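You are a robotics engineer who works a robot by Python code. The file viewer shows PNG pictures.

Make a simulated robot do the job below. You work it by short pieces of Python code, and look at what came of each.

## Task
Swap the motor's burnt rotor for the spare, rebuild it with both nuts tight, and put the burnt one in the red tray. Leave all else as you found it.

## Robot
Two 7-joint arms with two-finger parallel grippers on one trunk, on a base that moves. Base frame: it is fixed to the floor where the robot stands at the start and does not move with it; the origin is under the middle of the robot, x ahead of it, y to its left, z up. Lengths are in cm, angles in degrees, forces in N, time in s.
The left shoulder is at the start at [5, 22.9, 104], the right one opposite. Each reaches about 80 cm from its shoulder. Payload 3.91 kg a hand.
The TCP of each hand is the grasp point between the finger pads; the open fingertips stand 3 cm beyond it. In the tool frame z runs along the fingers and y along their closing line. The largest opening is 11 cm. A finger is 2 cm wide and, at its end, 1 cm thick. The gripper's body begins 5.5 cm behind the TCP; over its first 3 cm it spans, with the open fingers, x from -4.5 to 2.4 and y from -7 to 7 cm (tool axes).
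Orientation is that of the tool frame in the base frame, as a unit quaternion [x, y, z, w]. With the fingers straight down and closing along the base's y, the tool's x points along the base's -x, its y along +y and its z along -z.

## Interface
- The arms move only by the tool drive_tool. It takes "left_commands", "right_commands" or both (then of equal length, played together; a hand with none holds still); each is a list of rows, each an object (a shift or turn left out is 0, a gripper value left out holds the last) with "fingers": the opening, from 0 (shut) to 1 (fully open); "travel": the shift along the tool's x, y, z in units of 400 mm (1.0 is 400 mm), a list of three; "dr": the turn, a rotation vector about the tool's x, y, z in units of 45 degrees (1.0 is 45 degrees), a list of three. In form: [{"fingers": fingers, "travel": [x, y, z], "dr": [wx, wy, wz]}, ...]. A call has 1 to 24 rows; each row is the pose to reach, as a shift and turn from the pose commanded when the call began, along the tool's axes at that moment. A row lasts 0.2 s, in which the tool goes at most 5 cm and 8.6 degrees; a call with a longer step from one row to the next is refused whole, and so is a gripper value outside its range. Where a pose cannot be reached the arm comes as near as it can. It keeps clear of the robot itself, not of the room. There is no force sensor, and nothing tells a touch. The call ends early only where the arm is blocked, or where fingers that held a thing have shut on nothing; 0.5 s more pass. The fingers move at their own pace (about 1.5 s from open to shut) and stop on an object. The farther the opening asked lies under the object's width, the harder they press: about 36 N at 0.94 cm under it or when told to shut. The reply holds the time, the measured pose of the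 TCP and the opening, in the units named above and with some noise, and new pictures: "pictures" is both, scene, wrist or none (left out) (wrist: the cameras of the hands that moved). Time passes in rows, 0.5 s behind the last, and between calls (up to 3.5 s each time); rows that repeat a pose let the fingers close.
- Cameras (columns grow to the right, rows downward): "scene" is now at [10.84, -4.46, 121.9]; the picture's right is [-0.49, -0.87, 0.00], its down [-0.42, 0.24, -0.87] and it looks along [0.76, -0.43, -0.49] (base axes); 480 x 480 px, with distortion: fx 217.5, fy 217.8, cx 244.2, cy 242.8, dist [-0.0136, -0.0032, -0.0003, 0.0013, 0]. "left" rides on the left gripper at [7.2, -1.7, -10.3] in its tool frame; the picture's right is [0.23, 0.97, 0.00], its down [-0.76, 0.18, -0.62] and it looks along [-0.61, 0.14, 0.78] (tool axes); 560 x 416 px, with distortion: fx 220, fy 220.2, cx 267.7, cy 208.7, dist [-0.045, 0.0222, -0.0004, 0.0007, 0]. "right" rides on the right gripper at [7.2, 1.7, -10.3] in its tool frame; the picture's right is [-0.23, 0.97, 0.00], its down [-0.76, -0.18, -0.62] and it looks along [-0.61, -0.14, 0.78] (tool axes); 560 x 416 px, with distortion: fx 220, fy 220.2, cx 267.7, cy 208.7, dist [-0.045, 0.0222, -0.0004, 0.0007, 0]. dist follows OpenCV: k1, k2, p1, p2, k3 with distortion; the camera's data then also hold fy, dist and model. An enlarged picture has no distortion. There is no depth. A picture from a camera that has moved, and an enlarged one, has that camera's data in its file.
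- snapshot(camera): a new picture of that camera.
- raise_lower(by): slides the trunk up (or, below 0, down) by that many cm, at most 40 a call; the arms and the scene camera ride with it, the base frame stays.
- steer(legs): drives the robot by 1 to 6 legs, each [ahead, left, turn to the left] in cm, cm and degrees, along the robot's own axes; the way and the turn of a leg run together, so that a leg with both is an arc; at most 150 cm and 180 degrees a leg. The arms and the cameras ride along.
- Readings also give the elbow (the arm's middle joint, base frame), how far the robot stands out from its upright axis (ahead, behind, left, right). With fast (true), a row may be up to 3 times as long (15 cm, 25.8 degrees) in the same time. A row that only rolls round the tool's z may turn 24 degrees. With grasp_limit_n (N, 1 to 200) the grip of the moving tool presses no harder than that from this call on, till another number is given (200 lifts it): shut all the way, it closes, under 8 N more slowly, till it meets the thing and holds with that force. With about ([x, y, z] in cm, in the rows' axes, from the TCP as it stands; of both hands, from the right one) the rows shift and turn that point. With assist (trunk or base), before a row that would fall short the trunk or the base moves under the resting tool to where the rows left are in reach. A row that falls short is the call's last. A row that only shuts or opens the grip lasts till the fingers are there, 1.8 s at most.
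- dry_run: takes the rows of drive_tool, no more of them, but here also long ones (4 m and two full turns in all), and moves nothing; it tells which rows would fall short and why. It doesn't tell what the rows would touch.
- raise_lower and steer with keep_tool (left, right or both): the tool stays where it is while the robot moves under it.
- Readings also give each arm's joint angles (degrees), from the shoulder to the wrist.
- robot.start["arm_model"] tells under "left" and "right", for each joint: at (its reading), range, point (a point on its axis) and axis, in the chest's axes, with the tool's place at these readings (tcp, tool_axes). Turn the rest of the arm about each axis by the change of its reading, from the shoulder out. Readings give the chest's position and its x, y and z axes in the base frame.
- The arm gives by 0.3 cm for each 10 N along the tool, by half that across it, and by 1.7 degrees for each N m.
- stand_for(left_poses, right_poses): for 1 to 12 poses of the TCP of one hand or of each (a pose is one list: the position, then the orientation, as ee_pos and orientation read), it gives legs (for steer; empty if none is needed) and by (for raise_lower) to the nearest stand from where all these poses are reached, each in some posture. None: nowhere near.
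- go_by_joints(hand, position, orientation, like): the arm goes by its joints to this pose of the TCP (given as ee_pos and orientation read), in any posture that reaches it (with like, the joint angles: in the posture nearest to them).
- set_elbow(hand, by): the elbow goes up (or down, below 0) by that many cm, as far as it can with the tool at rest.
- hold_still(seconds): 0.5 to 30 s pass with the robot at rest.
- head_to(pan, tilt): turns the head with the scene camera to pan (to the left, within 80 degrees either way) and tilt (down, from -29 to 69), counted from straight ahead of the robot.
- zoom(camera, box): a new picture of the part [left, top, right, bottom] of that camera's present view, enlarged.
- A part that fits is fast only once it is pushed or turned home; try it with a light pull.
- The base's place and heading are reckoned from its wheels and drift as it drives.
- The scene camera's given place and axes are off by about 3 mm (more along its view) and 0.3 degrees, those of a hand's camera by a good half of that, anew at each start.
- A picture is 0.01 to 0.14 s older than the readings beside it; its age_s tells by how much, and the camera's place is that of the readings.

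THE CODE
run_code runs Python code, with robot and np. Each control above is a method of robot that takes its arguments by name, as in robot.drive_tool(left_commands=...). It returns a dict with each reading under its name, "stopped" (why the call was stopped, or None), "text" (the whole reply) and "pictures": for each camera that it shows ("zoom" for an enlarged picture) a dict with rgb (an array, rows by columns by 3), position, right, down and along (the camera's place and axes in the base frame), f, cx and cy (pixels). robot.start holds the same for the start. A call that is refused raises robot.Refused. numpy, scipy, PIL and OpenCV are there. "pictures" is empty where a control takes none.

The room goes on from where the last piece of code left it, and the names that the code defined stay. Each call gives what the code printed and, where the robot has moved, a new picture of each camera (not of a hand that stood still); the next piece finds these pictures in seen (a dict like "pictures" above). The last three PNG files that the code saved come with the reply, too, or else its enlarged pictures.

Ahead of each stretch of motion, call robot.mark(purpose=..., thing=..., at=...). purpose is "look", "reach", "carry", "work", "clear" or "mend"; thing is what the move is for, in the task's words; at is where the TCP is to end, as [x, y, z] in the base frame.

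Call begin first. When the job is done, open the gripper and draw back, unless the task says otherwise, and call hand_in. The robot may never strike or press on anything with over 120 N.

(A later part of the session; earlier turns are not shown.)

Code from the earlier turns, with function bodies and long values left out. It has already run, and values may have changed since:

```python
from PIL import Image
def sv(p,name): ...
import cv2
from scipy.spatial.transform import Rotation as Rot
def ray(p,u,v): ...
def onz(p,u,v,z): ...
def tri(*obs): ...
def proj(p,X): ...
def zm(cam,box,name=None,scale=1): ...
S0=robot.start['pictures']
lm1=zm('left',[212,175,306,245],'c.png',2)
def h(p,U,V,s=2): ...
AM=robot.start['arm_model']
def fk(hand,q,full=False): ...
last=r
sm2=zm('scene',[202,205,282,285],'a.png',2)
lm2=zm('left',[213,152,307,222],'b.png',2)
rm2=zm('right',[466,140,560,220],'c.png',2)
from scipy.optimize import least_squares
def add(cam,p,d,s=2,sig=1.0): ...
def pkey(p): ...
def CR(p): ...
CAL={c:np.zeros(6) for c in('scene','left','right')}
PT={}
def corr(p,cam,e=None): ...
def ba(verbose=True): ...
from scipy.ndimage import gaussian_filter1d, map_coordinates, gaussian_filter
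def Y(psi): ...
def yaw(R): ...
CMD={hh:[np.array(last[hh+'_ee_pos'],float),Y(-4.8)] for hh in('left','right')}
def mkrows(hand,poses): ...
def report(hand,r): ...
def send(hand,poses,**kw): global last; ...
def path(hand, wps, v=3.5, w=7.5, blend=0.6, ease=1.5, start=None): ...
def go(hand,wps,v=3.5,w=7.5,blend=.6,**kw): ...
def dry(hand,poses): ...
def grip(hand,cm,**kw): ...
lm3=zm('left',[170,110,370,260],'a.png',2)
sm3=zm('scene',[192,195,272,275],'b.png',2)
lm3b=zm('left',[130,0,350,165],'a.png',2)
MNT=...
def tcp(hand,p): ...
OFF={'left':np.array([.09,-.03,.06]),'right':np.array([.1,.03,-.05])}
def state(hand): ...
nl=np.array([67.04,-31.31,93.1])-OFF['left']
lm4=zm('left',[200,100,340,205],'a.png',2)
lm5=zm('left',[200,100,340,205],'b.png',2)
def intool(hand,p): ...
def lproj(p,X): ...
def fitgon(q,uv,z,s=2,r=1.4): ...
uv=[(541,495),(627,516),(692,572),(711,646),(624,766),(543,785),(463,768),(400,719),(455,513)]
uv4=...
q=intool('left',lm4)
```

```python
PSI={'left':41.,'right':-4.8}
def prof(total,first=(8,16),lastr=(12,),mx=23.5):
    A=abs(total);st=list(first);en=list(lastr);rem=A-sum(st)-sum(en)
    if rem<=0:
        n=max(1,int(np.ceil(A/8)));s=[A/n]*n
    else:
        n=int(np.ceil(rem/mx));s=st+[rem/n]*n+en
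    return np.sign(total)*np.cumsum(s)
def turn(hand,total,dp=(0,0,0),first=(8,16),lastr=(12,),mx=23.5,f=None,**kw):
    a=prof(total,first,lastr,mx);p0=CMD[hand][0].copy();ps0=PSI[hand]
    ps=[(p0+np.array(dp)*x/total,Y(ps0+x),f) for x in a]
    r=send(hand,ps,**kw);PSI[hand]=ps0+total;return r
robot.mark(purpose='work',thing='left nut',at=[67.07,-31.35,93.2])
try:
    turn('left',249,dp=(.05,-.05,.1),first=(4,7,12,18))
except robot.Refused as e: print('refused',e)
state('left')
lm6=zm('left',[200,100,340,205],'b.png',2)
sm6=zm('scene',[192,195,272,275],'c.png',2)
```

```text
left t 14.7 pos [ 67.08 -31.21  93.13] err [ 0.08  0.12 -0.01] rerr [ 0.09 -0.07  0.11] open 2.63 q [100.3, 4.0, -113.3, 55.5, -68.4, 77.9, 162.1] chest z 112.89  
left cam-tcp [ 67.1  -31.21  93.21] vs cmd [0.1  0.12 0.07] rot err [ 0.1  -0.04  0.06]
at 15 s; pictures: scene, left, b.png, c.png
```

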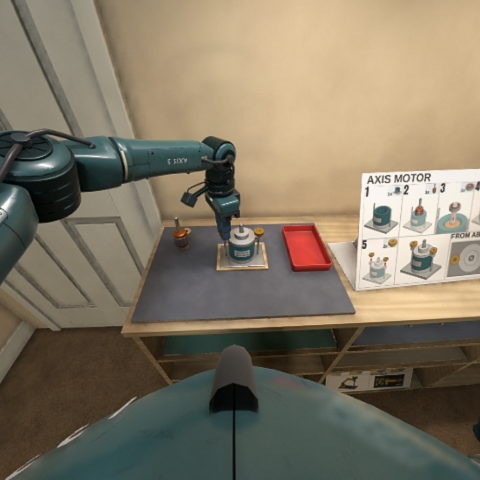

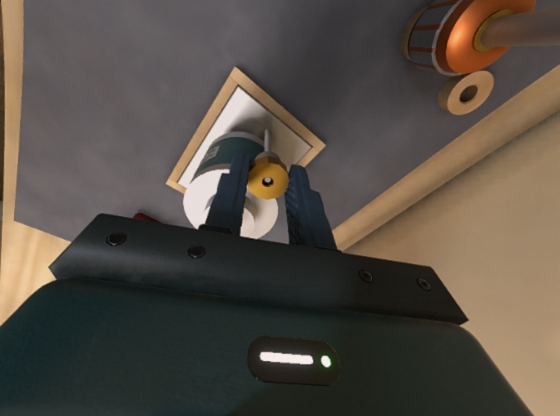

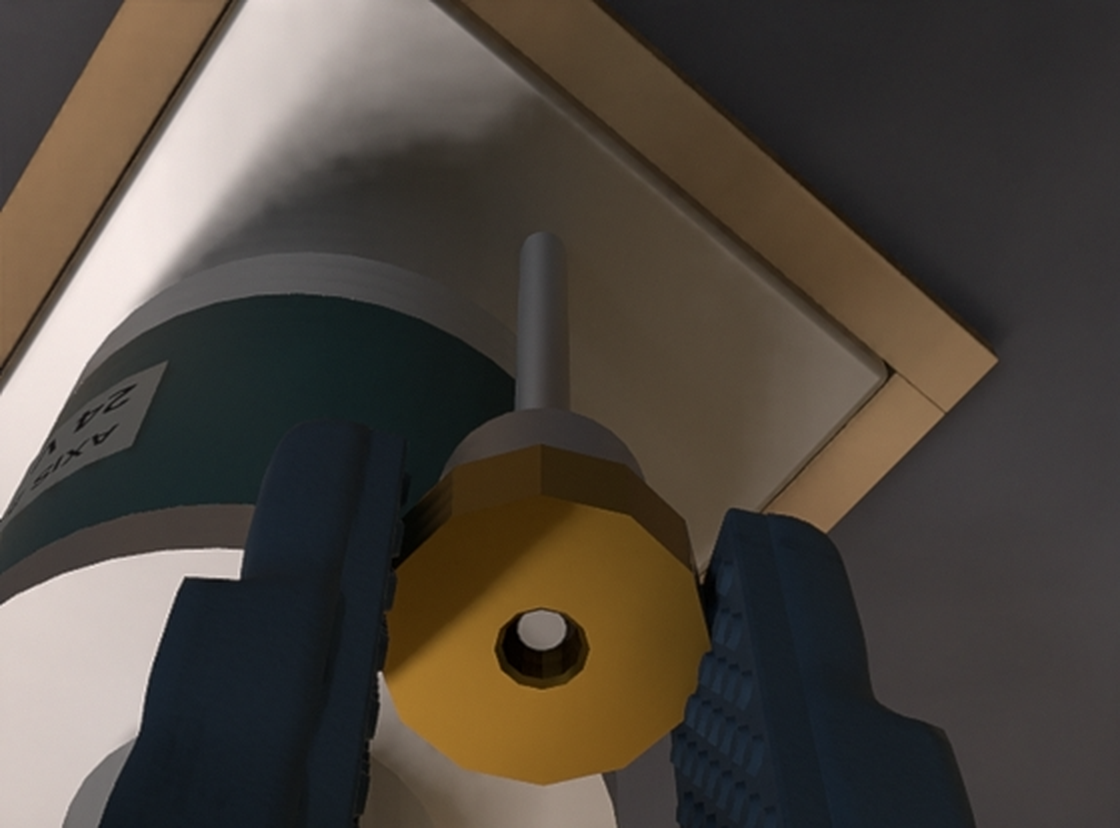

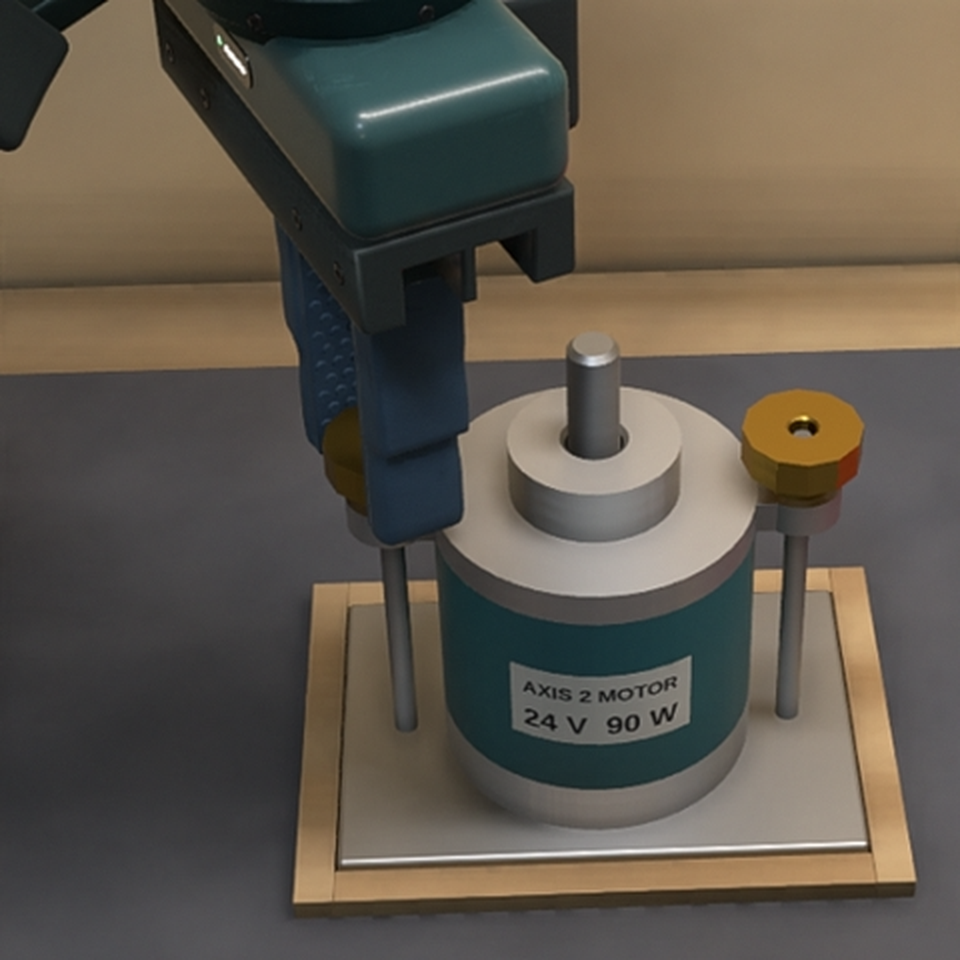

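```python
lm6b=zm('left',[150,50,350,200],'a.png',2)
def stud(hand,name=None):
    p=zm(hand,[221,143,315,213],name,2);im=p['rgb'].astype(float)
    sat=(im.max(2)-im.min(2))/(im.max(2)+1);m=(sat<.33)&(im.max(2)>70)
    yy,xx=np.mgrid[:im.shape[0],:im.shape[1]];m&=np.hypot(xx-281,yy-225)<38
    n,l,st,ce=cv2.connectedComponentsWithStats(m.astype(np.uint8))
    if n<2: print('no stud');return p
    i=1+st[1:,4].argmax();ys,xs=np.nonzero(l==i);cx=xs.mean()
    print('stud centroid',ce[i],'area',st[i,4],'bottom',np.mean([ys[xs==x].max() for x in range(int(cx)-2,int(cx)+3) if (xs==x).any()]));return p
stud('left')
def regrip(hand,total,dp=(0,0,0),lift=1.25,op=3.5,**kw):
    p0=CMD[hand][0].copy();ps0=PSI[hand];a=prof(total,(12,),(12,));dp=np.array(dp,float)
    ps=[(p0,Y(ps0),op/11)]
    for i,x in enumerate(a): ps.append((p0+dp*x/total+[0,0,lift*min(1,(i+1)/3)*(0.7 if i==len(a)-1 else 1)],Y(ps0+x),None))
    if lift>0: ps+= [(p0+dp+[0,0,lift*.2],Y(ps0+total),None),(p0+dp,Y(ps0+total),None)]
    ps.append((p0+dp,Y(ps0+total),0.))
    r=send(hand,ps,**kw);PSI[hand]=ps0+total;return r
regrip('left',-330)
state('left');stud('left','b.png')
turn('left',330,dp=(0,0,.2))
state('left');stud('left','c.png')
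TURNS={'left':249+330,'right':0}
```

```text
stud centroid [277.45 216.63] area 866 bottom 231.0
Traceback (most recent call last):
  File "code19", line 19, in <module>
    regrip('left',-330)
    ~~~~~~^^^^^^^^^^^^^
  File "code19", line 18, in regrip
    r=send(hand,ps,**kw);PSI[hand]=ps0+total;return r
  File "code13", line 25, in send
    r=robot.drive_tool(**{hand+'_commands':mkrows(hand,ch)},**kw);last=r
Refused: row 2 steps farther than a row can; nothing moved
at 15 s; pictures: scene, a.png
```

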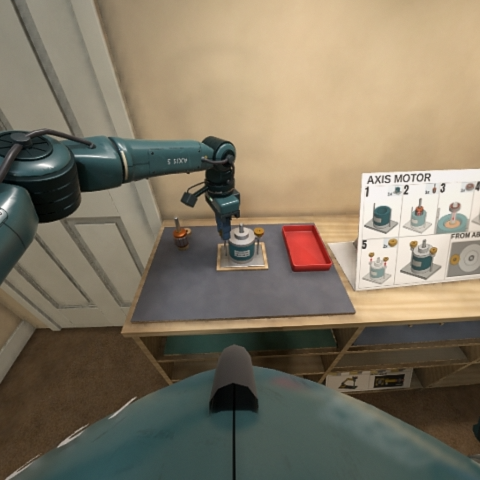

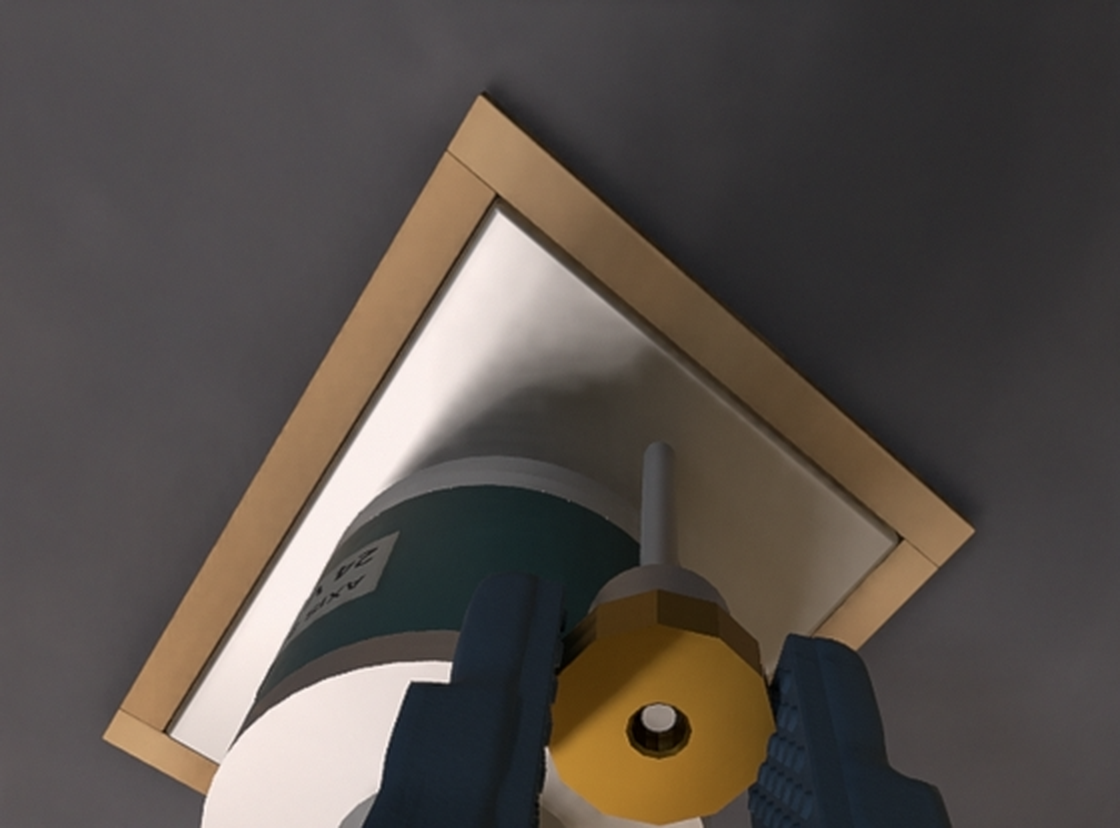

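```python
add('left',lm6b,dict(frFL=(481,95),frBL=(975,532),frFR=(103,738),labBL=(399,531),labTL=(378,590)))
ba(['nutL','nutR','shaft'])
def regrip(hand,total,dp=(0,0,0),lift=1.25,op=3.5,**kw):
    p0=CMD[hand][0].copy();ps0=PSI[hand];a=prof(total,(8,18),(14,));dp=np.array(dp,float)
    ps=[(p0,Y(ps0),op/11)]
    for i,x in enumerate(a): ps.append((p0+dp+[0,0,lift],Y(ps0+x),None))
    if lift>0: ps+= [(p0+dp+[0,0,lift*.35],Y(ps0+total),None),(p0+dp,Y(ps0+total),None)]
    ps.append((p0+dp,Y(ps0+total),0.))
    r=send(hand,ps,**kw);PSI[hand]=ps0+total;return r
regrip('left',-330)
state('left');stud('left','b.png')
turn('left',330,dp=(0,0,.2))
state('left');stud('left','c.png')
TURNS={'left':249+330,'right':0}
```

```text
nutL [ 67.14 -31.36  91.26] [0.05 0.04 0.15]
nutR [ 66.26 -40.92  91.26] [0.05 0.04 0.15]
shaft [ 66.7  -36.15  93.81] [0.05 0.04 0.15]
rms 0.3733707881977604 worst [('labBL', 'left', array([0.37, 2.25])), ('frBR', 'scene', array([-1.33,  0.05])), ('labBL', 'scene', array([1. , 1.1]))]
scene [ 0.14  0.35 -0.37 -0.21 -0.19  0.02] [0.13 0.16 0.13 0.13 0.12 0.1 ]
left [-0.06 -0.02 -0.03 -0.09 -0.   -0.07] [0.05 0.09 0.11 0.08 0.08 0.11]
right [ 0.03 -0.   -0.15  0.07  0.01  0.06] [0.13 0.12 0.17 0.13 0.12 0.13]
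left t 19.9 pos [ 67.05 -31.27  92.98] err [ 0.05  0.06 -0.16] rerr [-0.11  0.04  0.12] open 2.63 q [92.3, 6.0, -96.6, 55.4, -84.4, 86.0, -166.0] chest z 112.88  
left cam-tcp [ 67.06 -31.46  93.23] vs cmd [ 0.06 -0.13  0.09] rot err [-0.09  0.02 -0.1 ]
stud centroid [263.21 210.42] area 19 bottom 211.5
left t 23.6 pos [ 67.   -31.34  93.24] err [ 0.   -0.01 -0.1 ] rerr [-0.09  0.07  0.2 ] open 2.63 q [99.5, 4.1, -111.7, 55.4, -69.9, 78.6, 162.4] chest z 112.97  
left cam-tcp [ 67.05 -31.34  93.25] vs cmd [ 0.05 -0.01 -0.09] rot err [-0.09  0.01  0.23]
stud centroid [279.33 210.99] area 736 bottom 224.0
at 24 s; pictures: scene, b.png, c.png
```

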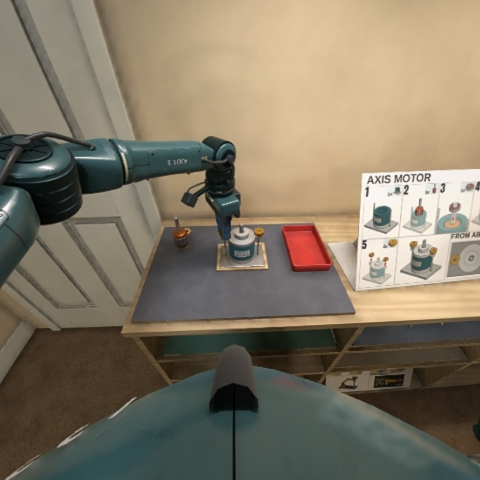

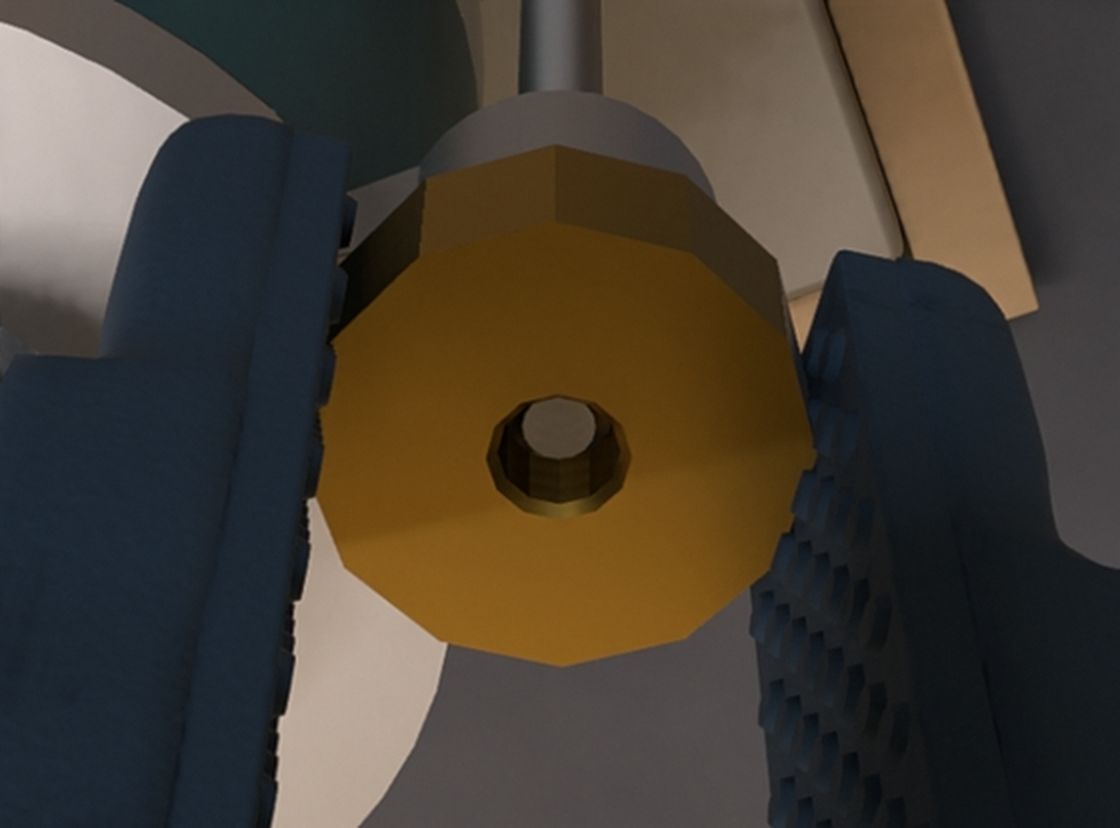

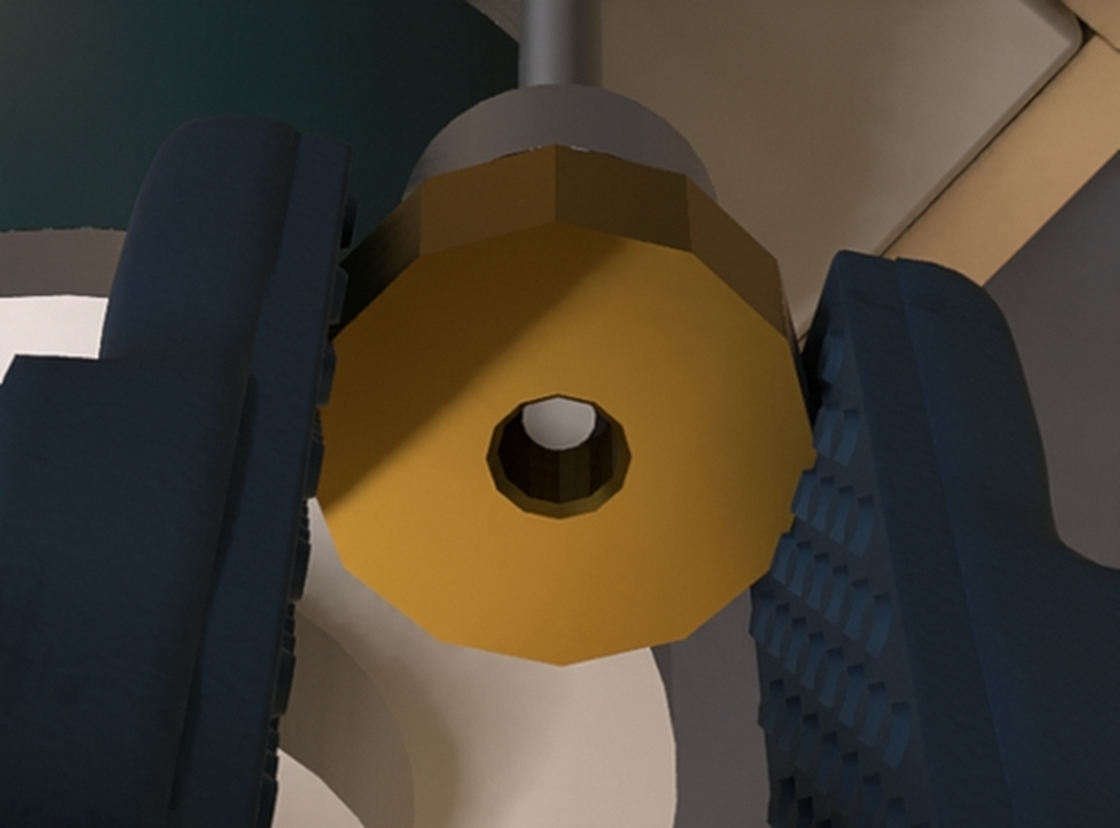

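```python
BOX={'left':[221,133,315,203],'right':[221,133,315,203]}
def ear(hand,cx=280):
    p=zm(hand,BOX[hand]);im=gaussian_filter(p['rgb'].astype(float),(1,1,0))
    g=np.linalg.norm(np.gradient(np.log(im+20),axis=0),axis=2)
    dx=np.r_[-46:-24,25:47];ys=np.arange(20,122,.25)
    s=np.array([np.median(map_coordinates(g,[y+dx**2/160,cx+dx],order=1)) for y in ys])
    return ys[s.argmax()],round(s.max(),3),p
def montage(ps,name,crop=(170,40,390,340),cols=6):
    ims=[p['rgb'][crop[1]:crop[3],crop[0]:crop[2]] for p in ps];cols=min(cols,len(ims))
    while len(ims)%cols: ims.append(ims[0]*0)
    Image.fromarray(np.vstack([np.hstack(ims[i:i+cols]) for i in range(0,len(ims),cols)])).save(name)
e=ear('left');print(e[:2]);pics=[]
back=-.11
for k in range(2):
    regrip('left',-330,dp=(.02 if k==0 else 0,-.01 if k==0 else 0,back));a=ear('left')
    turn('left',330,dp=(0,0,.27));TURNS['left']+=330;b=ear('left');back=-.27+.092
    pics+=[a[2],b[2]];print('>>',TURNS,a[:2],b[:2],'rise px',a[0]-b[0])
    if not 1<a[0]-b[0]<6: break
montage(pics,'a.png')
```

```text
(np.float64(100.5), np.float64(0.244))
left t 28.4 pos [ 67.17 -31.4   93.33] err [ 0.15 -0.06  0.1 ] rerr [-0.04 -0.11  0.12] open 2.62 q [92.4, 5.9, -96.4, 55.3, -84.5, 86.2, -166.0] chest z 112.92  
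left t 32.0 pos [ 67.09 -31.3   93.41] err [ 0.07  0.04 -0.09] rerr [-0.  -0.   0.2] open 2.62 q [98.9, 4.5, -109.6, 55.5, -71.8, 79.7, 162.9] chest z 112.89  
>> {'left': 909, 'right': 0} (np.float64(121.75), np.float64(0.163)) (np.float64(88.75), np.float64(0.236)) rise px 33.0
at 32 s; pictures: scene, a.png
```

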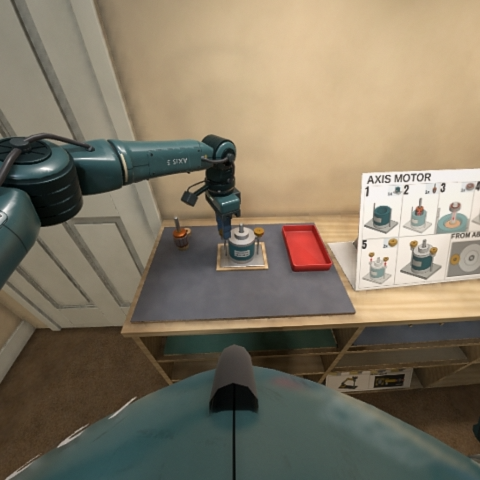

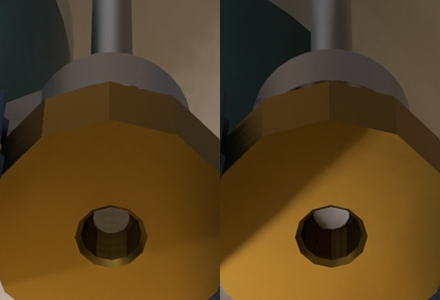

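```python
print([(p['cx'],p['cy'],p['f']) for p in pics],CMD['left'][0])
p=stud('left','a.png');print(p['cx'],p['cy'],p['f']);state('left')
_=zm('scene',[192,195,272,275],'c.png',2)
```

```text
[(278.4, 446.9, 1291.0), (278.4, 446.9, 1291.0)] [ 67.02 -31.34  93.5 ]
stud centroid [282.37 197.59] area 528 bottom 209.0
278.1 388.4 1295.6
left cam-tcp [ 67.19 -31.46  93.44] vs cmd [ 0.17 -0.12 -0.06] rot err [-0.04 -0.17  0.24]
at 32 s; pictures: a.png, c.png
```

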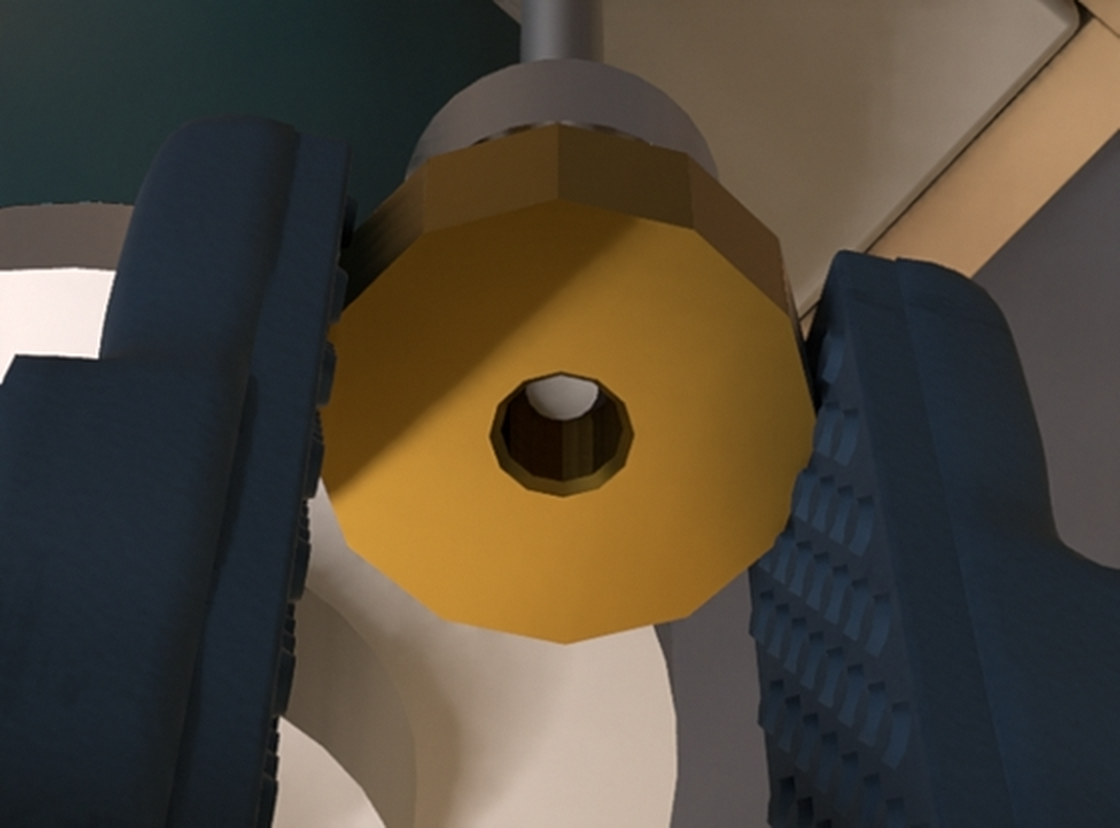

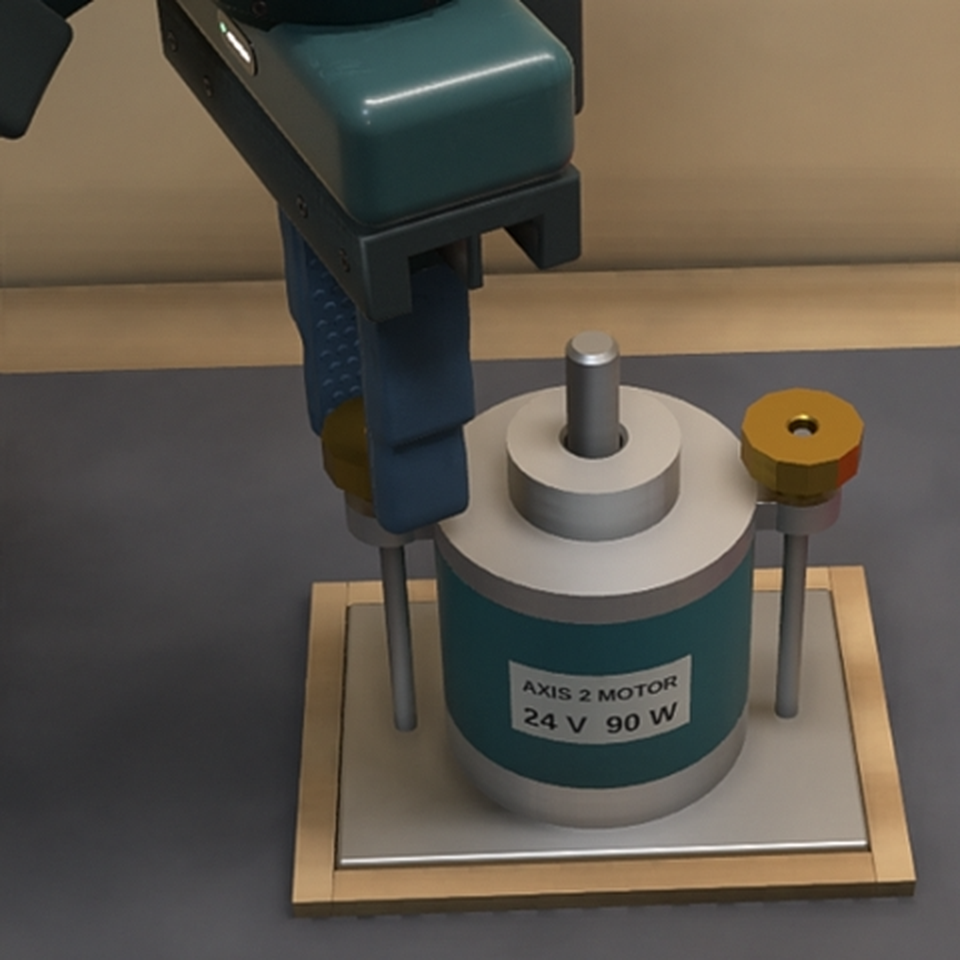

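```python
def gap(p,cx=280):
    im=gaussian_filter(p['rgb'].astype(float),(.8,.8,0))
    g=np.linalg.norm(np.gradient(np.log(im+20),axis=0),axis=2)
    sat=(im[...,0]-im[...,2])/(im[...,0]+1)
    col=sat[:,cx-3:cx+4].mean(1)
    # far vertex of the nut's top face
    yb=300+np.argmax(col[300:]<.45);yb=yb-1+(col[yb-1]-.45)/(col[yb-1]-col[yb])
    dx=np.r_[-46:-24,25:47];ys=np.arange(max(2,yb-345),yb-281,.25)
    s=np.array([np.mean(map_coordinates(g,[y+dx**2/160,cx+dx],order=1)) for y in ys])
    return round(float(yb-ys[s.argmax()]),1),round(float(yb),1),round(float(s.max()),3)
print([gap(p) for p in [e[2]]+pics])
pics=[];g0=gap(zm('left',BOX['left']))[0]
for k in range(3):
    regrip('left',-330,dp=(-.03,.03,back) if k==0 else (0,0,back));a=zm('left',BOX['left'])
    turn('left',330,dp=(0,0,.27));TURNS['left']+=330;b=zm('left',BOX['left'])
    pics+=[a,b];g=gap(b);print('>>',TURNS,gap(a),g,'rise px',g[0]-g0)
    if not 1.5<g[0]-g0<5: break
    g0=g[0]
montage(pics,'a.png',crop=(170,30,390,410))
```

```text
[(290.5, 391.0, 0.29), (289.0, 380.5, 0.093), (291.5, 380.0, 0.288)]
left t 36.9 pos [ 67.06 -31.33  93.46] err [ 0.07 -0.02  0.14] rerr [ 0.11 -0.04 -0.09] open 2.64 q [92.0, 6.0, -95.4, 55.4, -85.4, 86.8, -166.1] chest z 112.94  
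left t 40.6 pos [ 67.21 -31.26  93.49] err [ 0.22  0.05 -0.1 ] rerr [-0.   -0.    0.52] open 2.62 q [98.4, 4.6, -108.4, 55.3, -72.9, 80.5, 163.2] chest z 112.93  
>> {'left': 1239, 'right': 0} (291.0, 384.5, 0.092) (294.0, 383.9, 0.277) rise px 2.5
left t 45.5 pos [ 67.1  -31.31  93.51] err [0.11 0.   0.1 ] rerr [-0.19 -0.18 -0.13] open 2.62 q [92.1, 6.2, -95.4, 55.7, -85.4, 86.7, -166.0] chest z 112.91  
left t 49.1 pos [ 67.09 -31.46  93.69] err [ 0.1  -0.15  0.01] rerr [-0.04 -0.25  0.04] open 2.6 q [98.0, 4.9, -107.2, 55.6, -74.1, 81.0, 163.0] chest z 112.96  
>> {'left': 1569, 'right': 0} (295.5, 389.5, 0.093) (304.5, 388.7, 0.269) rise px 10.5
at 49 s; pictures: scene, a.png
```

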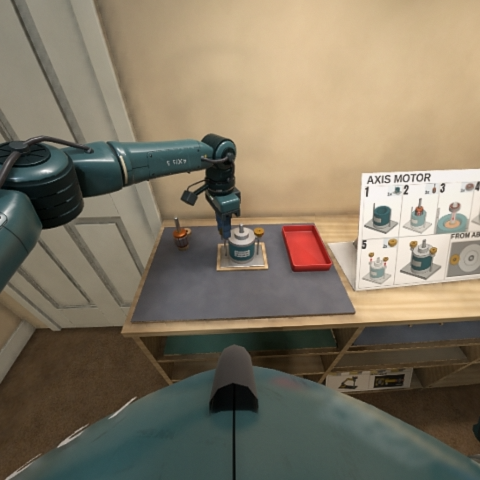

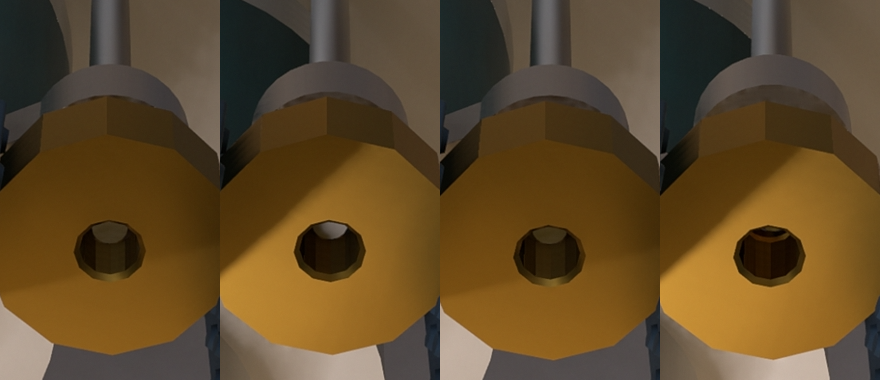

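```python
REF={'nutL':(CMD['left'][0].copy(),PSI['left'],b)}
robot.mark(purpose='carry',thing='left nut',at=[57,-22,84.8])
p0=CMD['left'][0].copy()
send('left',[(p0+[0,0,z],Y(290),None) for z in(.2,.5)])
p=zm('left',BOX['left']);g=gap(p);print(g)
if g[0]>314:
    go('left',[(p0+[0,0,2.6],Y(290),None,1.0),([62,-25,96],Y(255),None),([57,-22,90],Y(215),None),([57,-22,86.3],Y(205),None,2)],w=8.2);PSI['left']=205
    state('left')
    ln1=zm('left',BOX['left'],'a.png',2)
    c=proj(seen['scene'],[57,-22,83])[0];sn1=zm('scene',[c[0]-40,c[1]-40,c[0]+40,c[1]+40],'b.png',2)
    sm7=zm('scene',[202,205,282,285],'c.png',2)
else: sv(p,'a.png')
```

```text
left t 49.7 pos [ 67.22 -31.47  94.08] err [ 0.23 -0.16 -0.1 ] rerr [ 0.06 -0.32  0.04] open 2.6 q [98.5, 5.2, -107.0, 56.1, -74.0, 81.4, 163.3] chest z 112.96  
(314.8, 388.6, 0.214)
left t 53.1 pos [ 57.18 -22.16  86.3 ] err [ 0.18 -0.16  0.  ] rerr [ 0.16 -0.2  -0.18] open 2.6 q [94.5, 29.3, -109.9, 96.4, -88.2, 72.0, 95.9] chest z 112.99  
left cam-tcp [ 57.14 -22.12  86.51] vs cmd [ 0.14 -0.12  0.21] rot err [ 0.04 -0.22 -0.15]
at 53 s; pictures: scene, left, a.png, b.png, c.png
```

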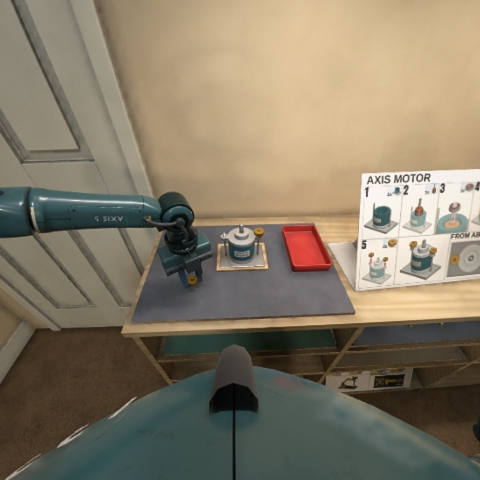

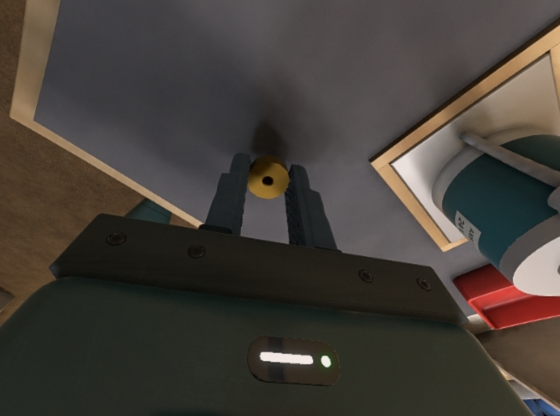

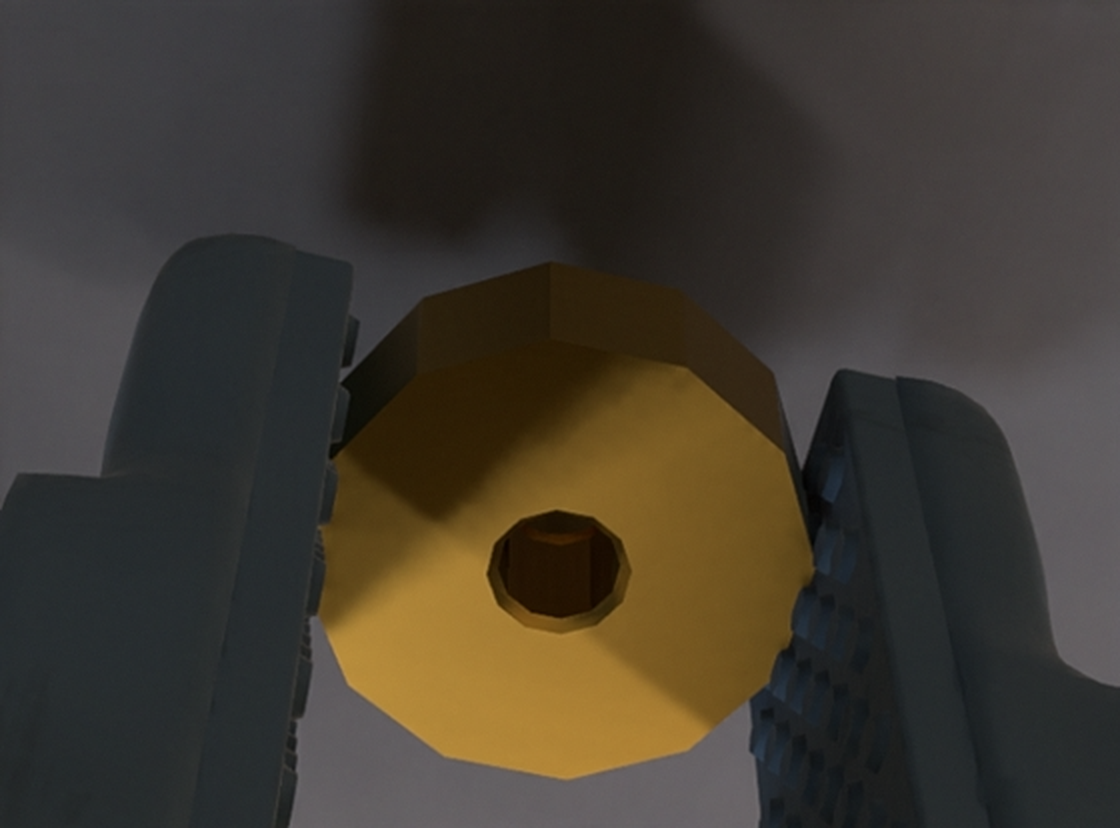

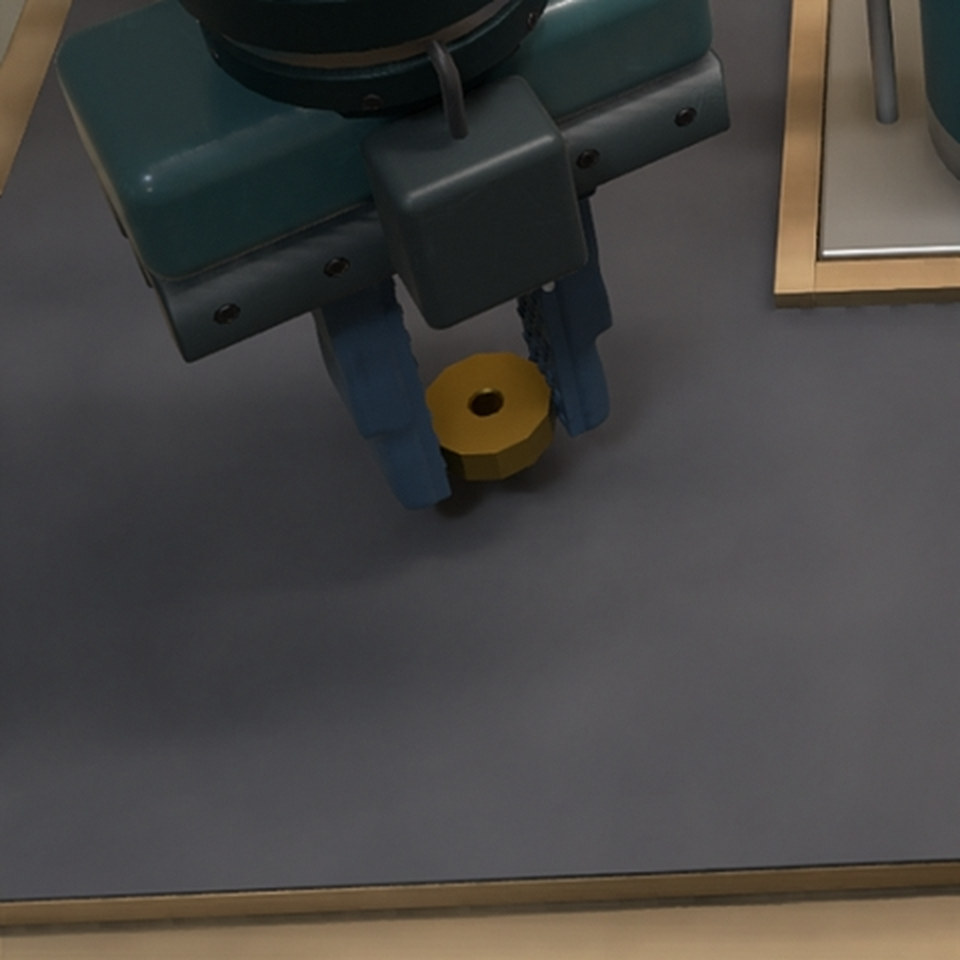

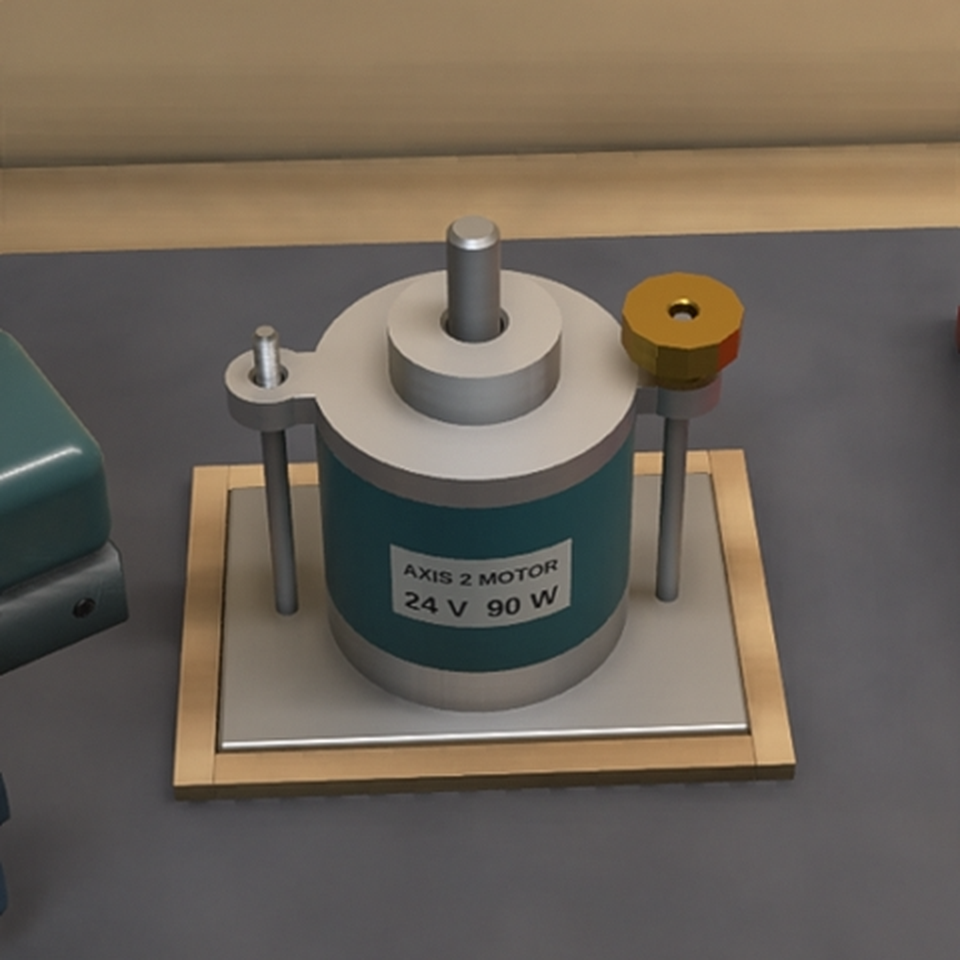

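```python
lf1=zm('left',[350,130,520,262],'a.png',2)
q=corr(lf1,'left')
for n in('frFL','frFLb','frFR','frFRb'): print(n,proj(q,PT[n])[0]*2+.5)
```

```text
frFL [151.93 204.95]
frFLb [138.12 181.09]
frFR [615.39 755.78]
frFRb [595.44 732.55]
at 53 s; pictures: a.png
```

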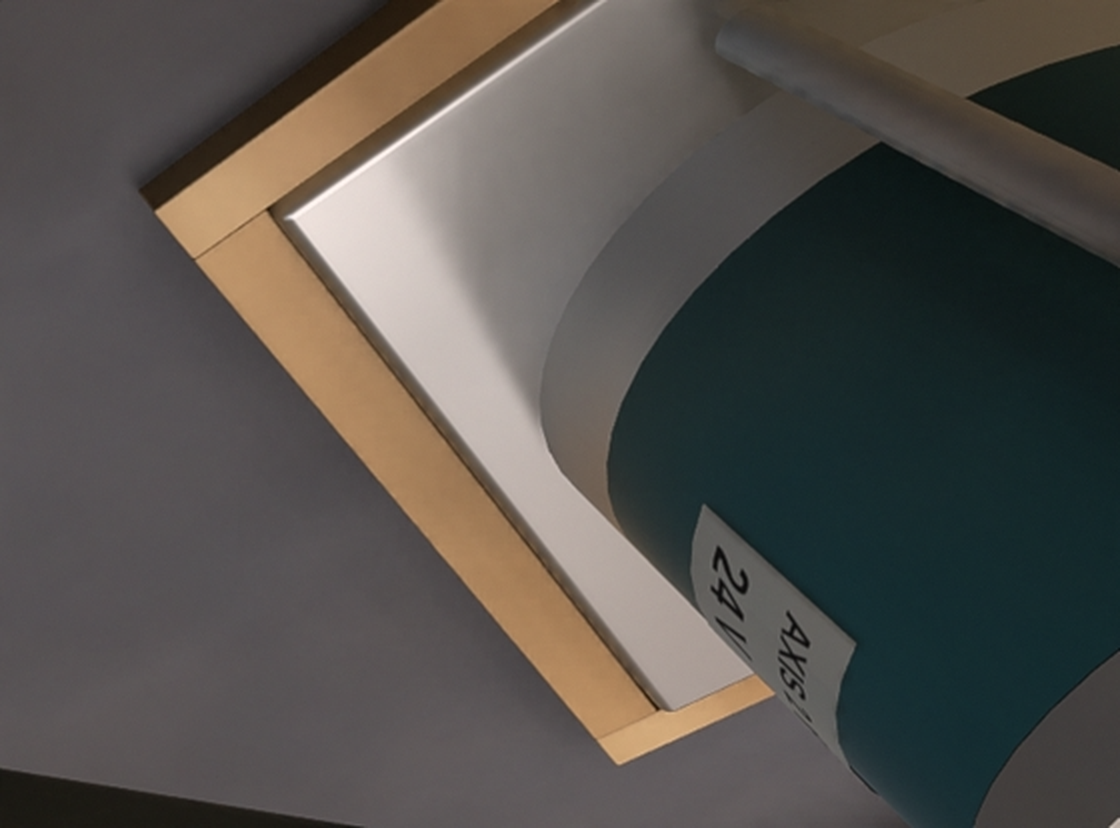

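```python
add('left',lf1,dict(frFL=(155,211),frFLb=(138,189),frFR=(619,765),labBL=(704,505),labTL=(856,643)))
print('card TL',tri((corr(S0['scene'],'scene'),321,170),(corr(seen['scene'],'scene'),361,173)))
fitgon(corr(lm3b,'left'),[(199,34),(202,92),(233,158),(283,209),(345,230),(396,211),(428,163),(430,98)],91.26)
ba(['nutL','nutR','shaft','frFLb','spare'])
p0=CMD['left'][0].copy();zt=PT['frFLb'][2]+3.45-.13
send('left',[([57,-22,z],Y(205),None) for z in(85.6,85.05,zt+.15,zt)]+[([57,-22,zt],Y(205),4.2/11)])
PARK={'nutL':(CMD['left'][0].copy(),205)}
state('left');ln2=zm('left',BOX['left'],'a.png')
ps=path('right',[([42,-56,106],Y(-55),6),([60,-43,101],Y(-105),4.2),([66.15,-40.95,97.5],Y(-120),4.2)],w=8.2);dry('right',ps)
```

```text
card TL (array([ 63.53, -63.36, 107.54]), [0.23, 0.23])
at z 91.26 [ 66.24 -40.91   1.4 ] phase 23.9  if r= 1.4 [ 66.24 -40.9   91.29]
frFLb [ 61.81 -28.24  81.27] [0.03 0.03 0.15]
nutL [ 67.12 -31.36  91.3 ] [0.04 0.03 0.15]
nutR [ 66.25 -40.91  91.3 ] [0.04 0.04 0.15]
shaft [ 66.67 -36.14  93.86] [0.05 0.03 0.15]
spare [ 73.49 -18.15  92.92] [0.3  0.13 0.29]
rms 0.41949762773927846 worst [('labBL', 'left', array([0.21, 3.05])), ('labBL', 'left', array([-0.28,  1.42])), ('frBR', 'scene', array([-1.4,  0. ]))]
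scene [ 0.13  0.32 -0.33 -0.21 -0.18 -0.01] [0.12 0.16 0.12 0.13 0.12 0.1 ]
left [-0.05 -0.03 -0.02 -0.1  -0.03 -0.13] [0.04 0.09 0.11 0.07 0.07 0.1 ]
right [ 0.05  0.01 -0.15  0.06  0.03  0.06] [0.13 0.12 0.17 0.12 0.12 0.13]
left t 54.4 pos [ 57.11 -22.27  84.55] err [ 0.11 -0.27 -0.04] rerr [ 0.27 -0.17 -0.18] open 4.22 q [92.6, 28.7, -110.7, 95.4, -89.7, 70.6, 96.1] chest z 112.99  
left cam-tcp [ 57.07 -22.16  84.69] vs cmd [ 0.07 -0.16  0.1 ] rot err [ 0.15 -0.08 -0.04]
18 rows; right hand would fall short: row 14, 15, 16, 17, 18 (row 14: joint 1, 2 at its end (1 is at the shoulder); short by 3.0 cm and 7.0 degrees; another posture of the arm reaches the last pose; with assist the robot looks for a place from which the rows are in reach)
at 54 s; pictures: scene, left, a.png
```

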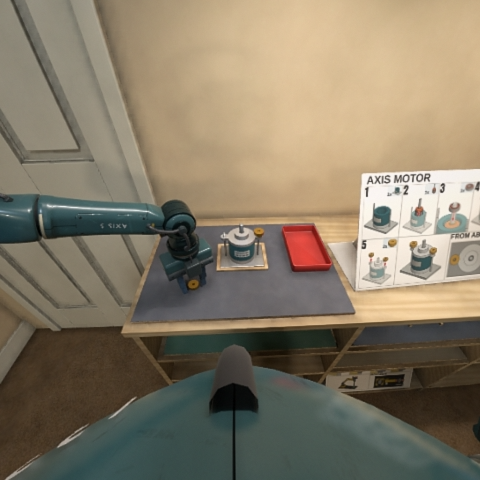

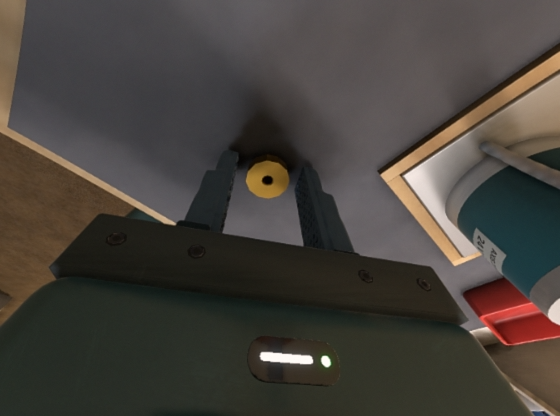

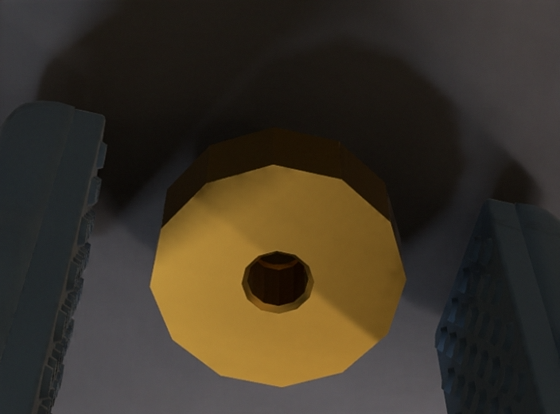

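```python
def chest():
    return np.array(last['chest position']),np.array(last['chest axes']).T
def ik(hand,pos,R,q0,wq=0.002,elz=None):
    c,C=chest();pt=C.T@(np.array(pos)-c);Rt=C.T@R.as_matrix();lim=np.array(AM[hand]['range']);q0=np.array(q0,float)
    def f(q):
        p,Rr,P=fk(hand,q,True)
        return np.r_[p-pt,Rot.from_matrix(Rr@Rt.T).as_rotvec(degrees=True)*.3,(q-q0)*wq,[] if elz is None else [(P[3][2]-elz)*.1]]
    s=least_squares(f,np.clip(q0,lim[:,0]+1,lim[:,1]-1),bounds=(lim[:,0],lim[:,1]));return s.x,np.linalg.norm(s.fun[:6])
def body(hand,q):
    c,C=chest();p,R,P=fk(hand,q,True)
    loc=np.array([[x,y,z] for x in(-4.5,2.4) for y in(-7,7) for z in(-5.5,-11)]+[[0,6.5,3],[0,-6.5,3],[10,3,-10],[10,-3,-10],[10,0,-14]])
    W=np.vstack([p+loc@R.T]);arm=np.linspace(P[3],P[5],6)
    return c+C@p,c+W@C.T,c+arm@C.T,C@R
card=np.array([np.array([51,-63.5,81])*(1-a)+np.array([63.5,-63.4,107.5])*a+np.array([-3,-42,0])*b for a in np.linspace(0,1,15) for b in np.linspace(0,1,22)])
from scipy.spatial.distance import cdist
qr=np.array(last['right_joint angles'])
for tgt,ps_ in [([66.15,-40.95,101],-120),([56,-44,103],-120),([48,-48,104],-100)]:
  for q0 in ([80,20,-80,55,90,-90,150],):
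    q,e=ik('right',tgt,Y(ps_),q0,elz=0);print(tgt,q,e)
    for t in np.linspace(0,1,11):
        p,W,arm,R=body('right',qr+(q-qr)*t);print('  ',p,'tilt',round(np.degrees(np.arccos(-R[2,2]))),'card',round(cdist(W,card).min(),1),round(cdist(arm,card).min()-5,1))
```

```text
[66.15, -40.95, 101] [  88.95   11.02  -72.74   59.61   80.27 -104.11  162.42] 0.0004263754677562054
   [ 38.83 -80.9  108.35] tilt 0 card 19.7 25.7
   [ 40.13 -82.02 104.8 ] tilt 8 card 15.8 22.8
   [ 42.46 -81.55 101.01] tilt 14 card 11.1 18.8
   [ 45.72 -79.46  97.56] tilt 20 card 5.8 14.0
   [ 49.6  -75.87  94.91] tilt 23 card 1.2 9.0
   [ 53.69 -71.05  93.37] tilt 25 card 0.5 4.1
   [ 57.56 -65.35  93.03] tilt 25 card 3.1 0.0
   [ 60.89 -59.16  93.81] tilt 22 card 4.3 -1.0
   [ 63.45 -52.84  95.52] tilt 17 card 7.0 1.7
   [ 65.2  -46.71  97.98] tilt 10 card 11.3 7.3
code27:22: RuntimeWarning: invalid value encountered in arccos
  p,W,arm,R=body('right',qr+(q-qr)*t);print('  ',p,'tilt',round(np.degrees(np.arccos(-R[2,2]))),'card',round(cdist(W,card).min(),1),round(cdist(arm,card).min()-5,1))
Traceback (most recent call last):
  File "code27", line 22, in <module>
    p,W,arm,R=body('right',qr+(q-qr)*t);print('  ',p,'tilt',round(np.degrees(np.arccos(-R[2,2]))),'card',round(cdist(W,card).min(),1),round(cdist(arm,card).min()-5,1))
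                                                            ~~~~~^^^^^^^^^^^^^^^^^^^^^^^^^^^^^^^^
ValueError: cannot convert float NaN to integer
at 54 s; pictures: none, as the robot has not moved
```

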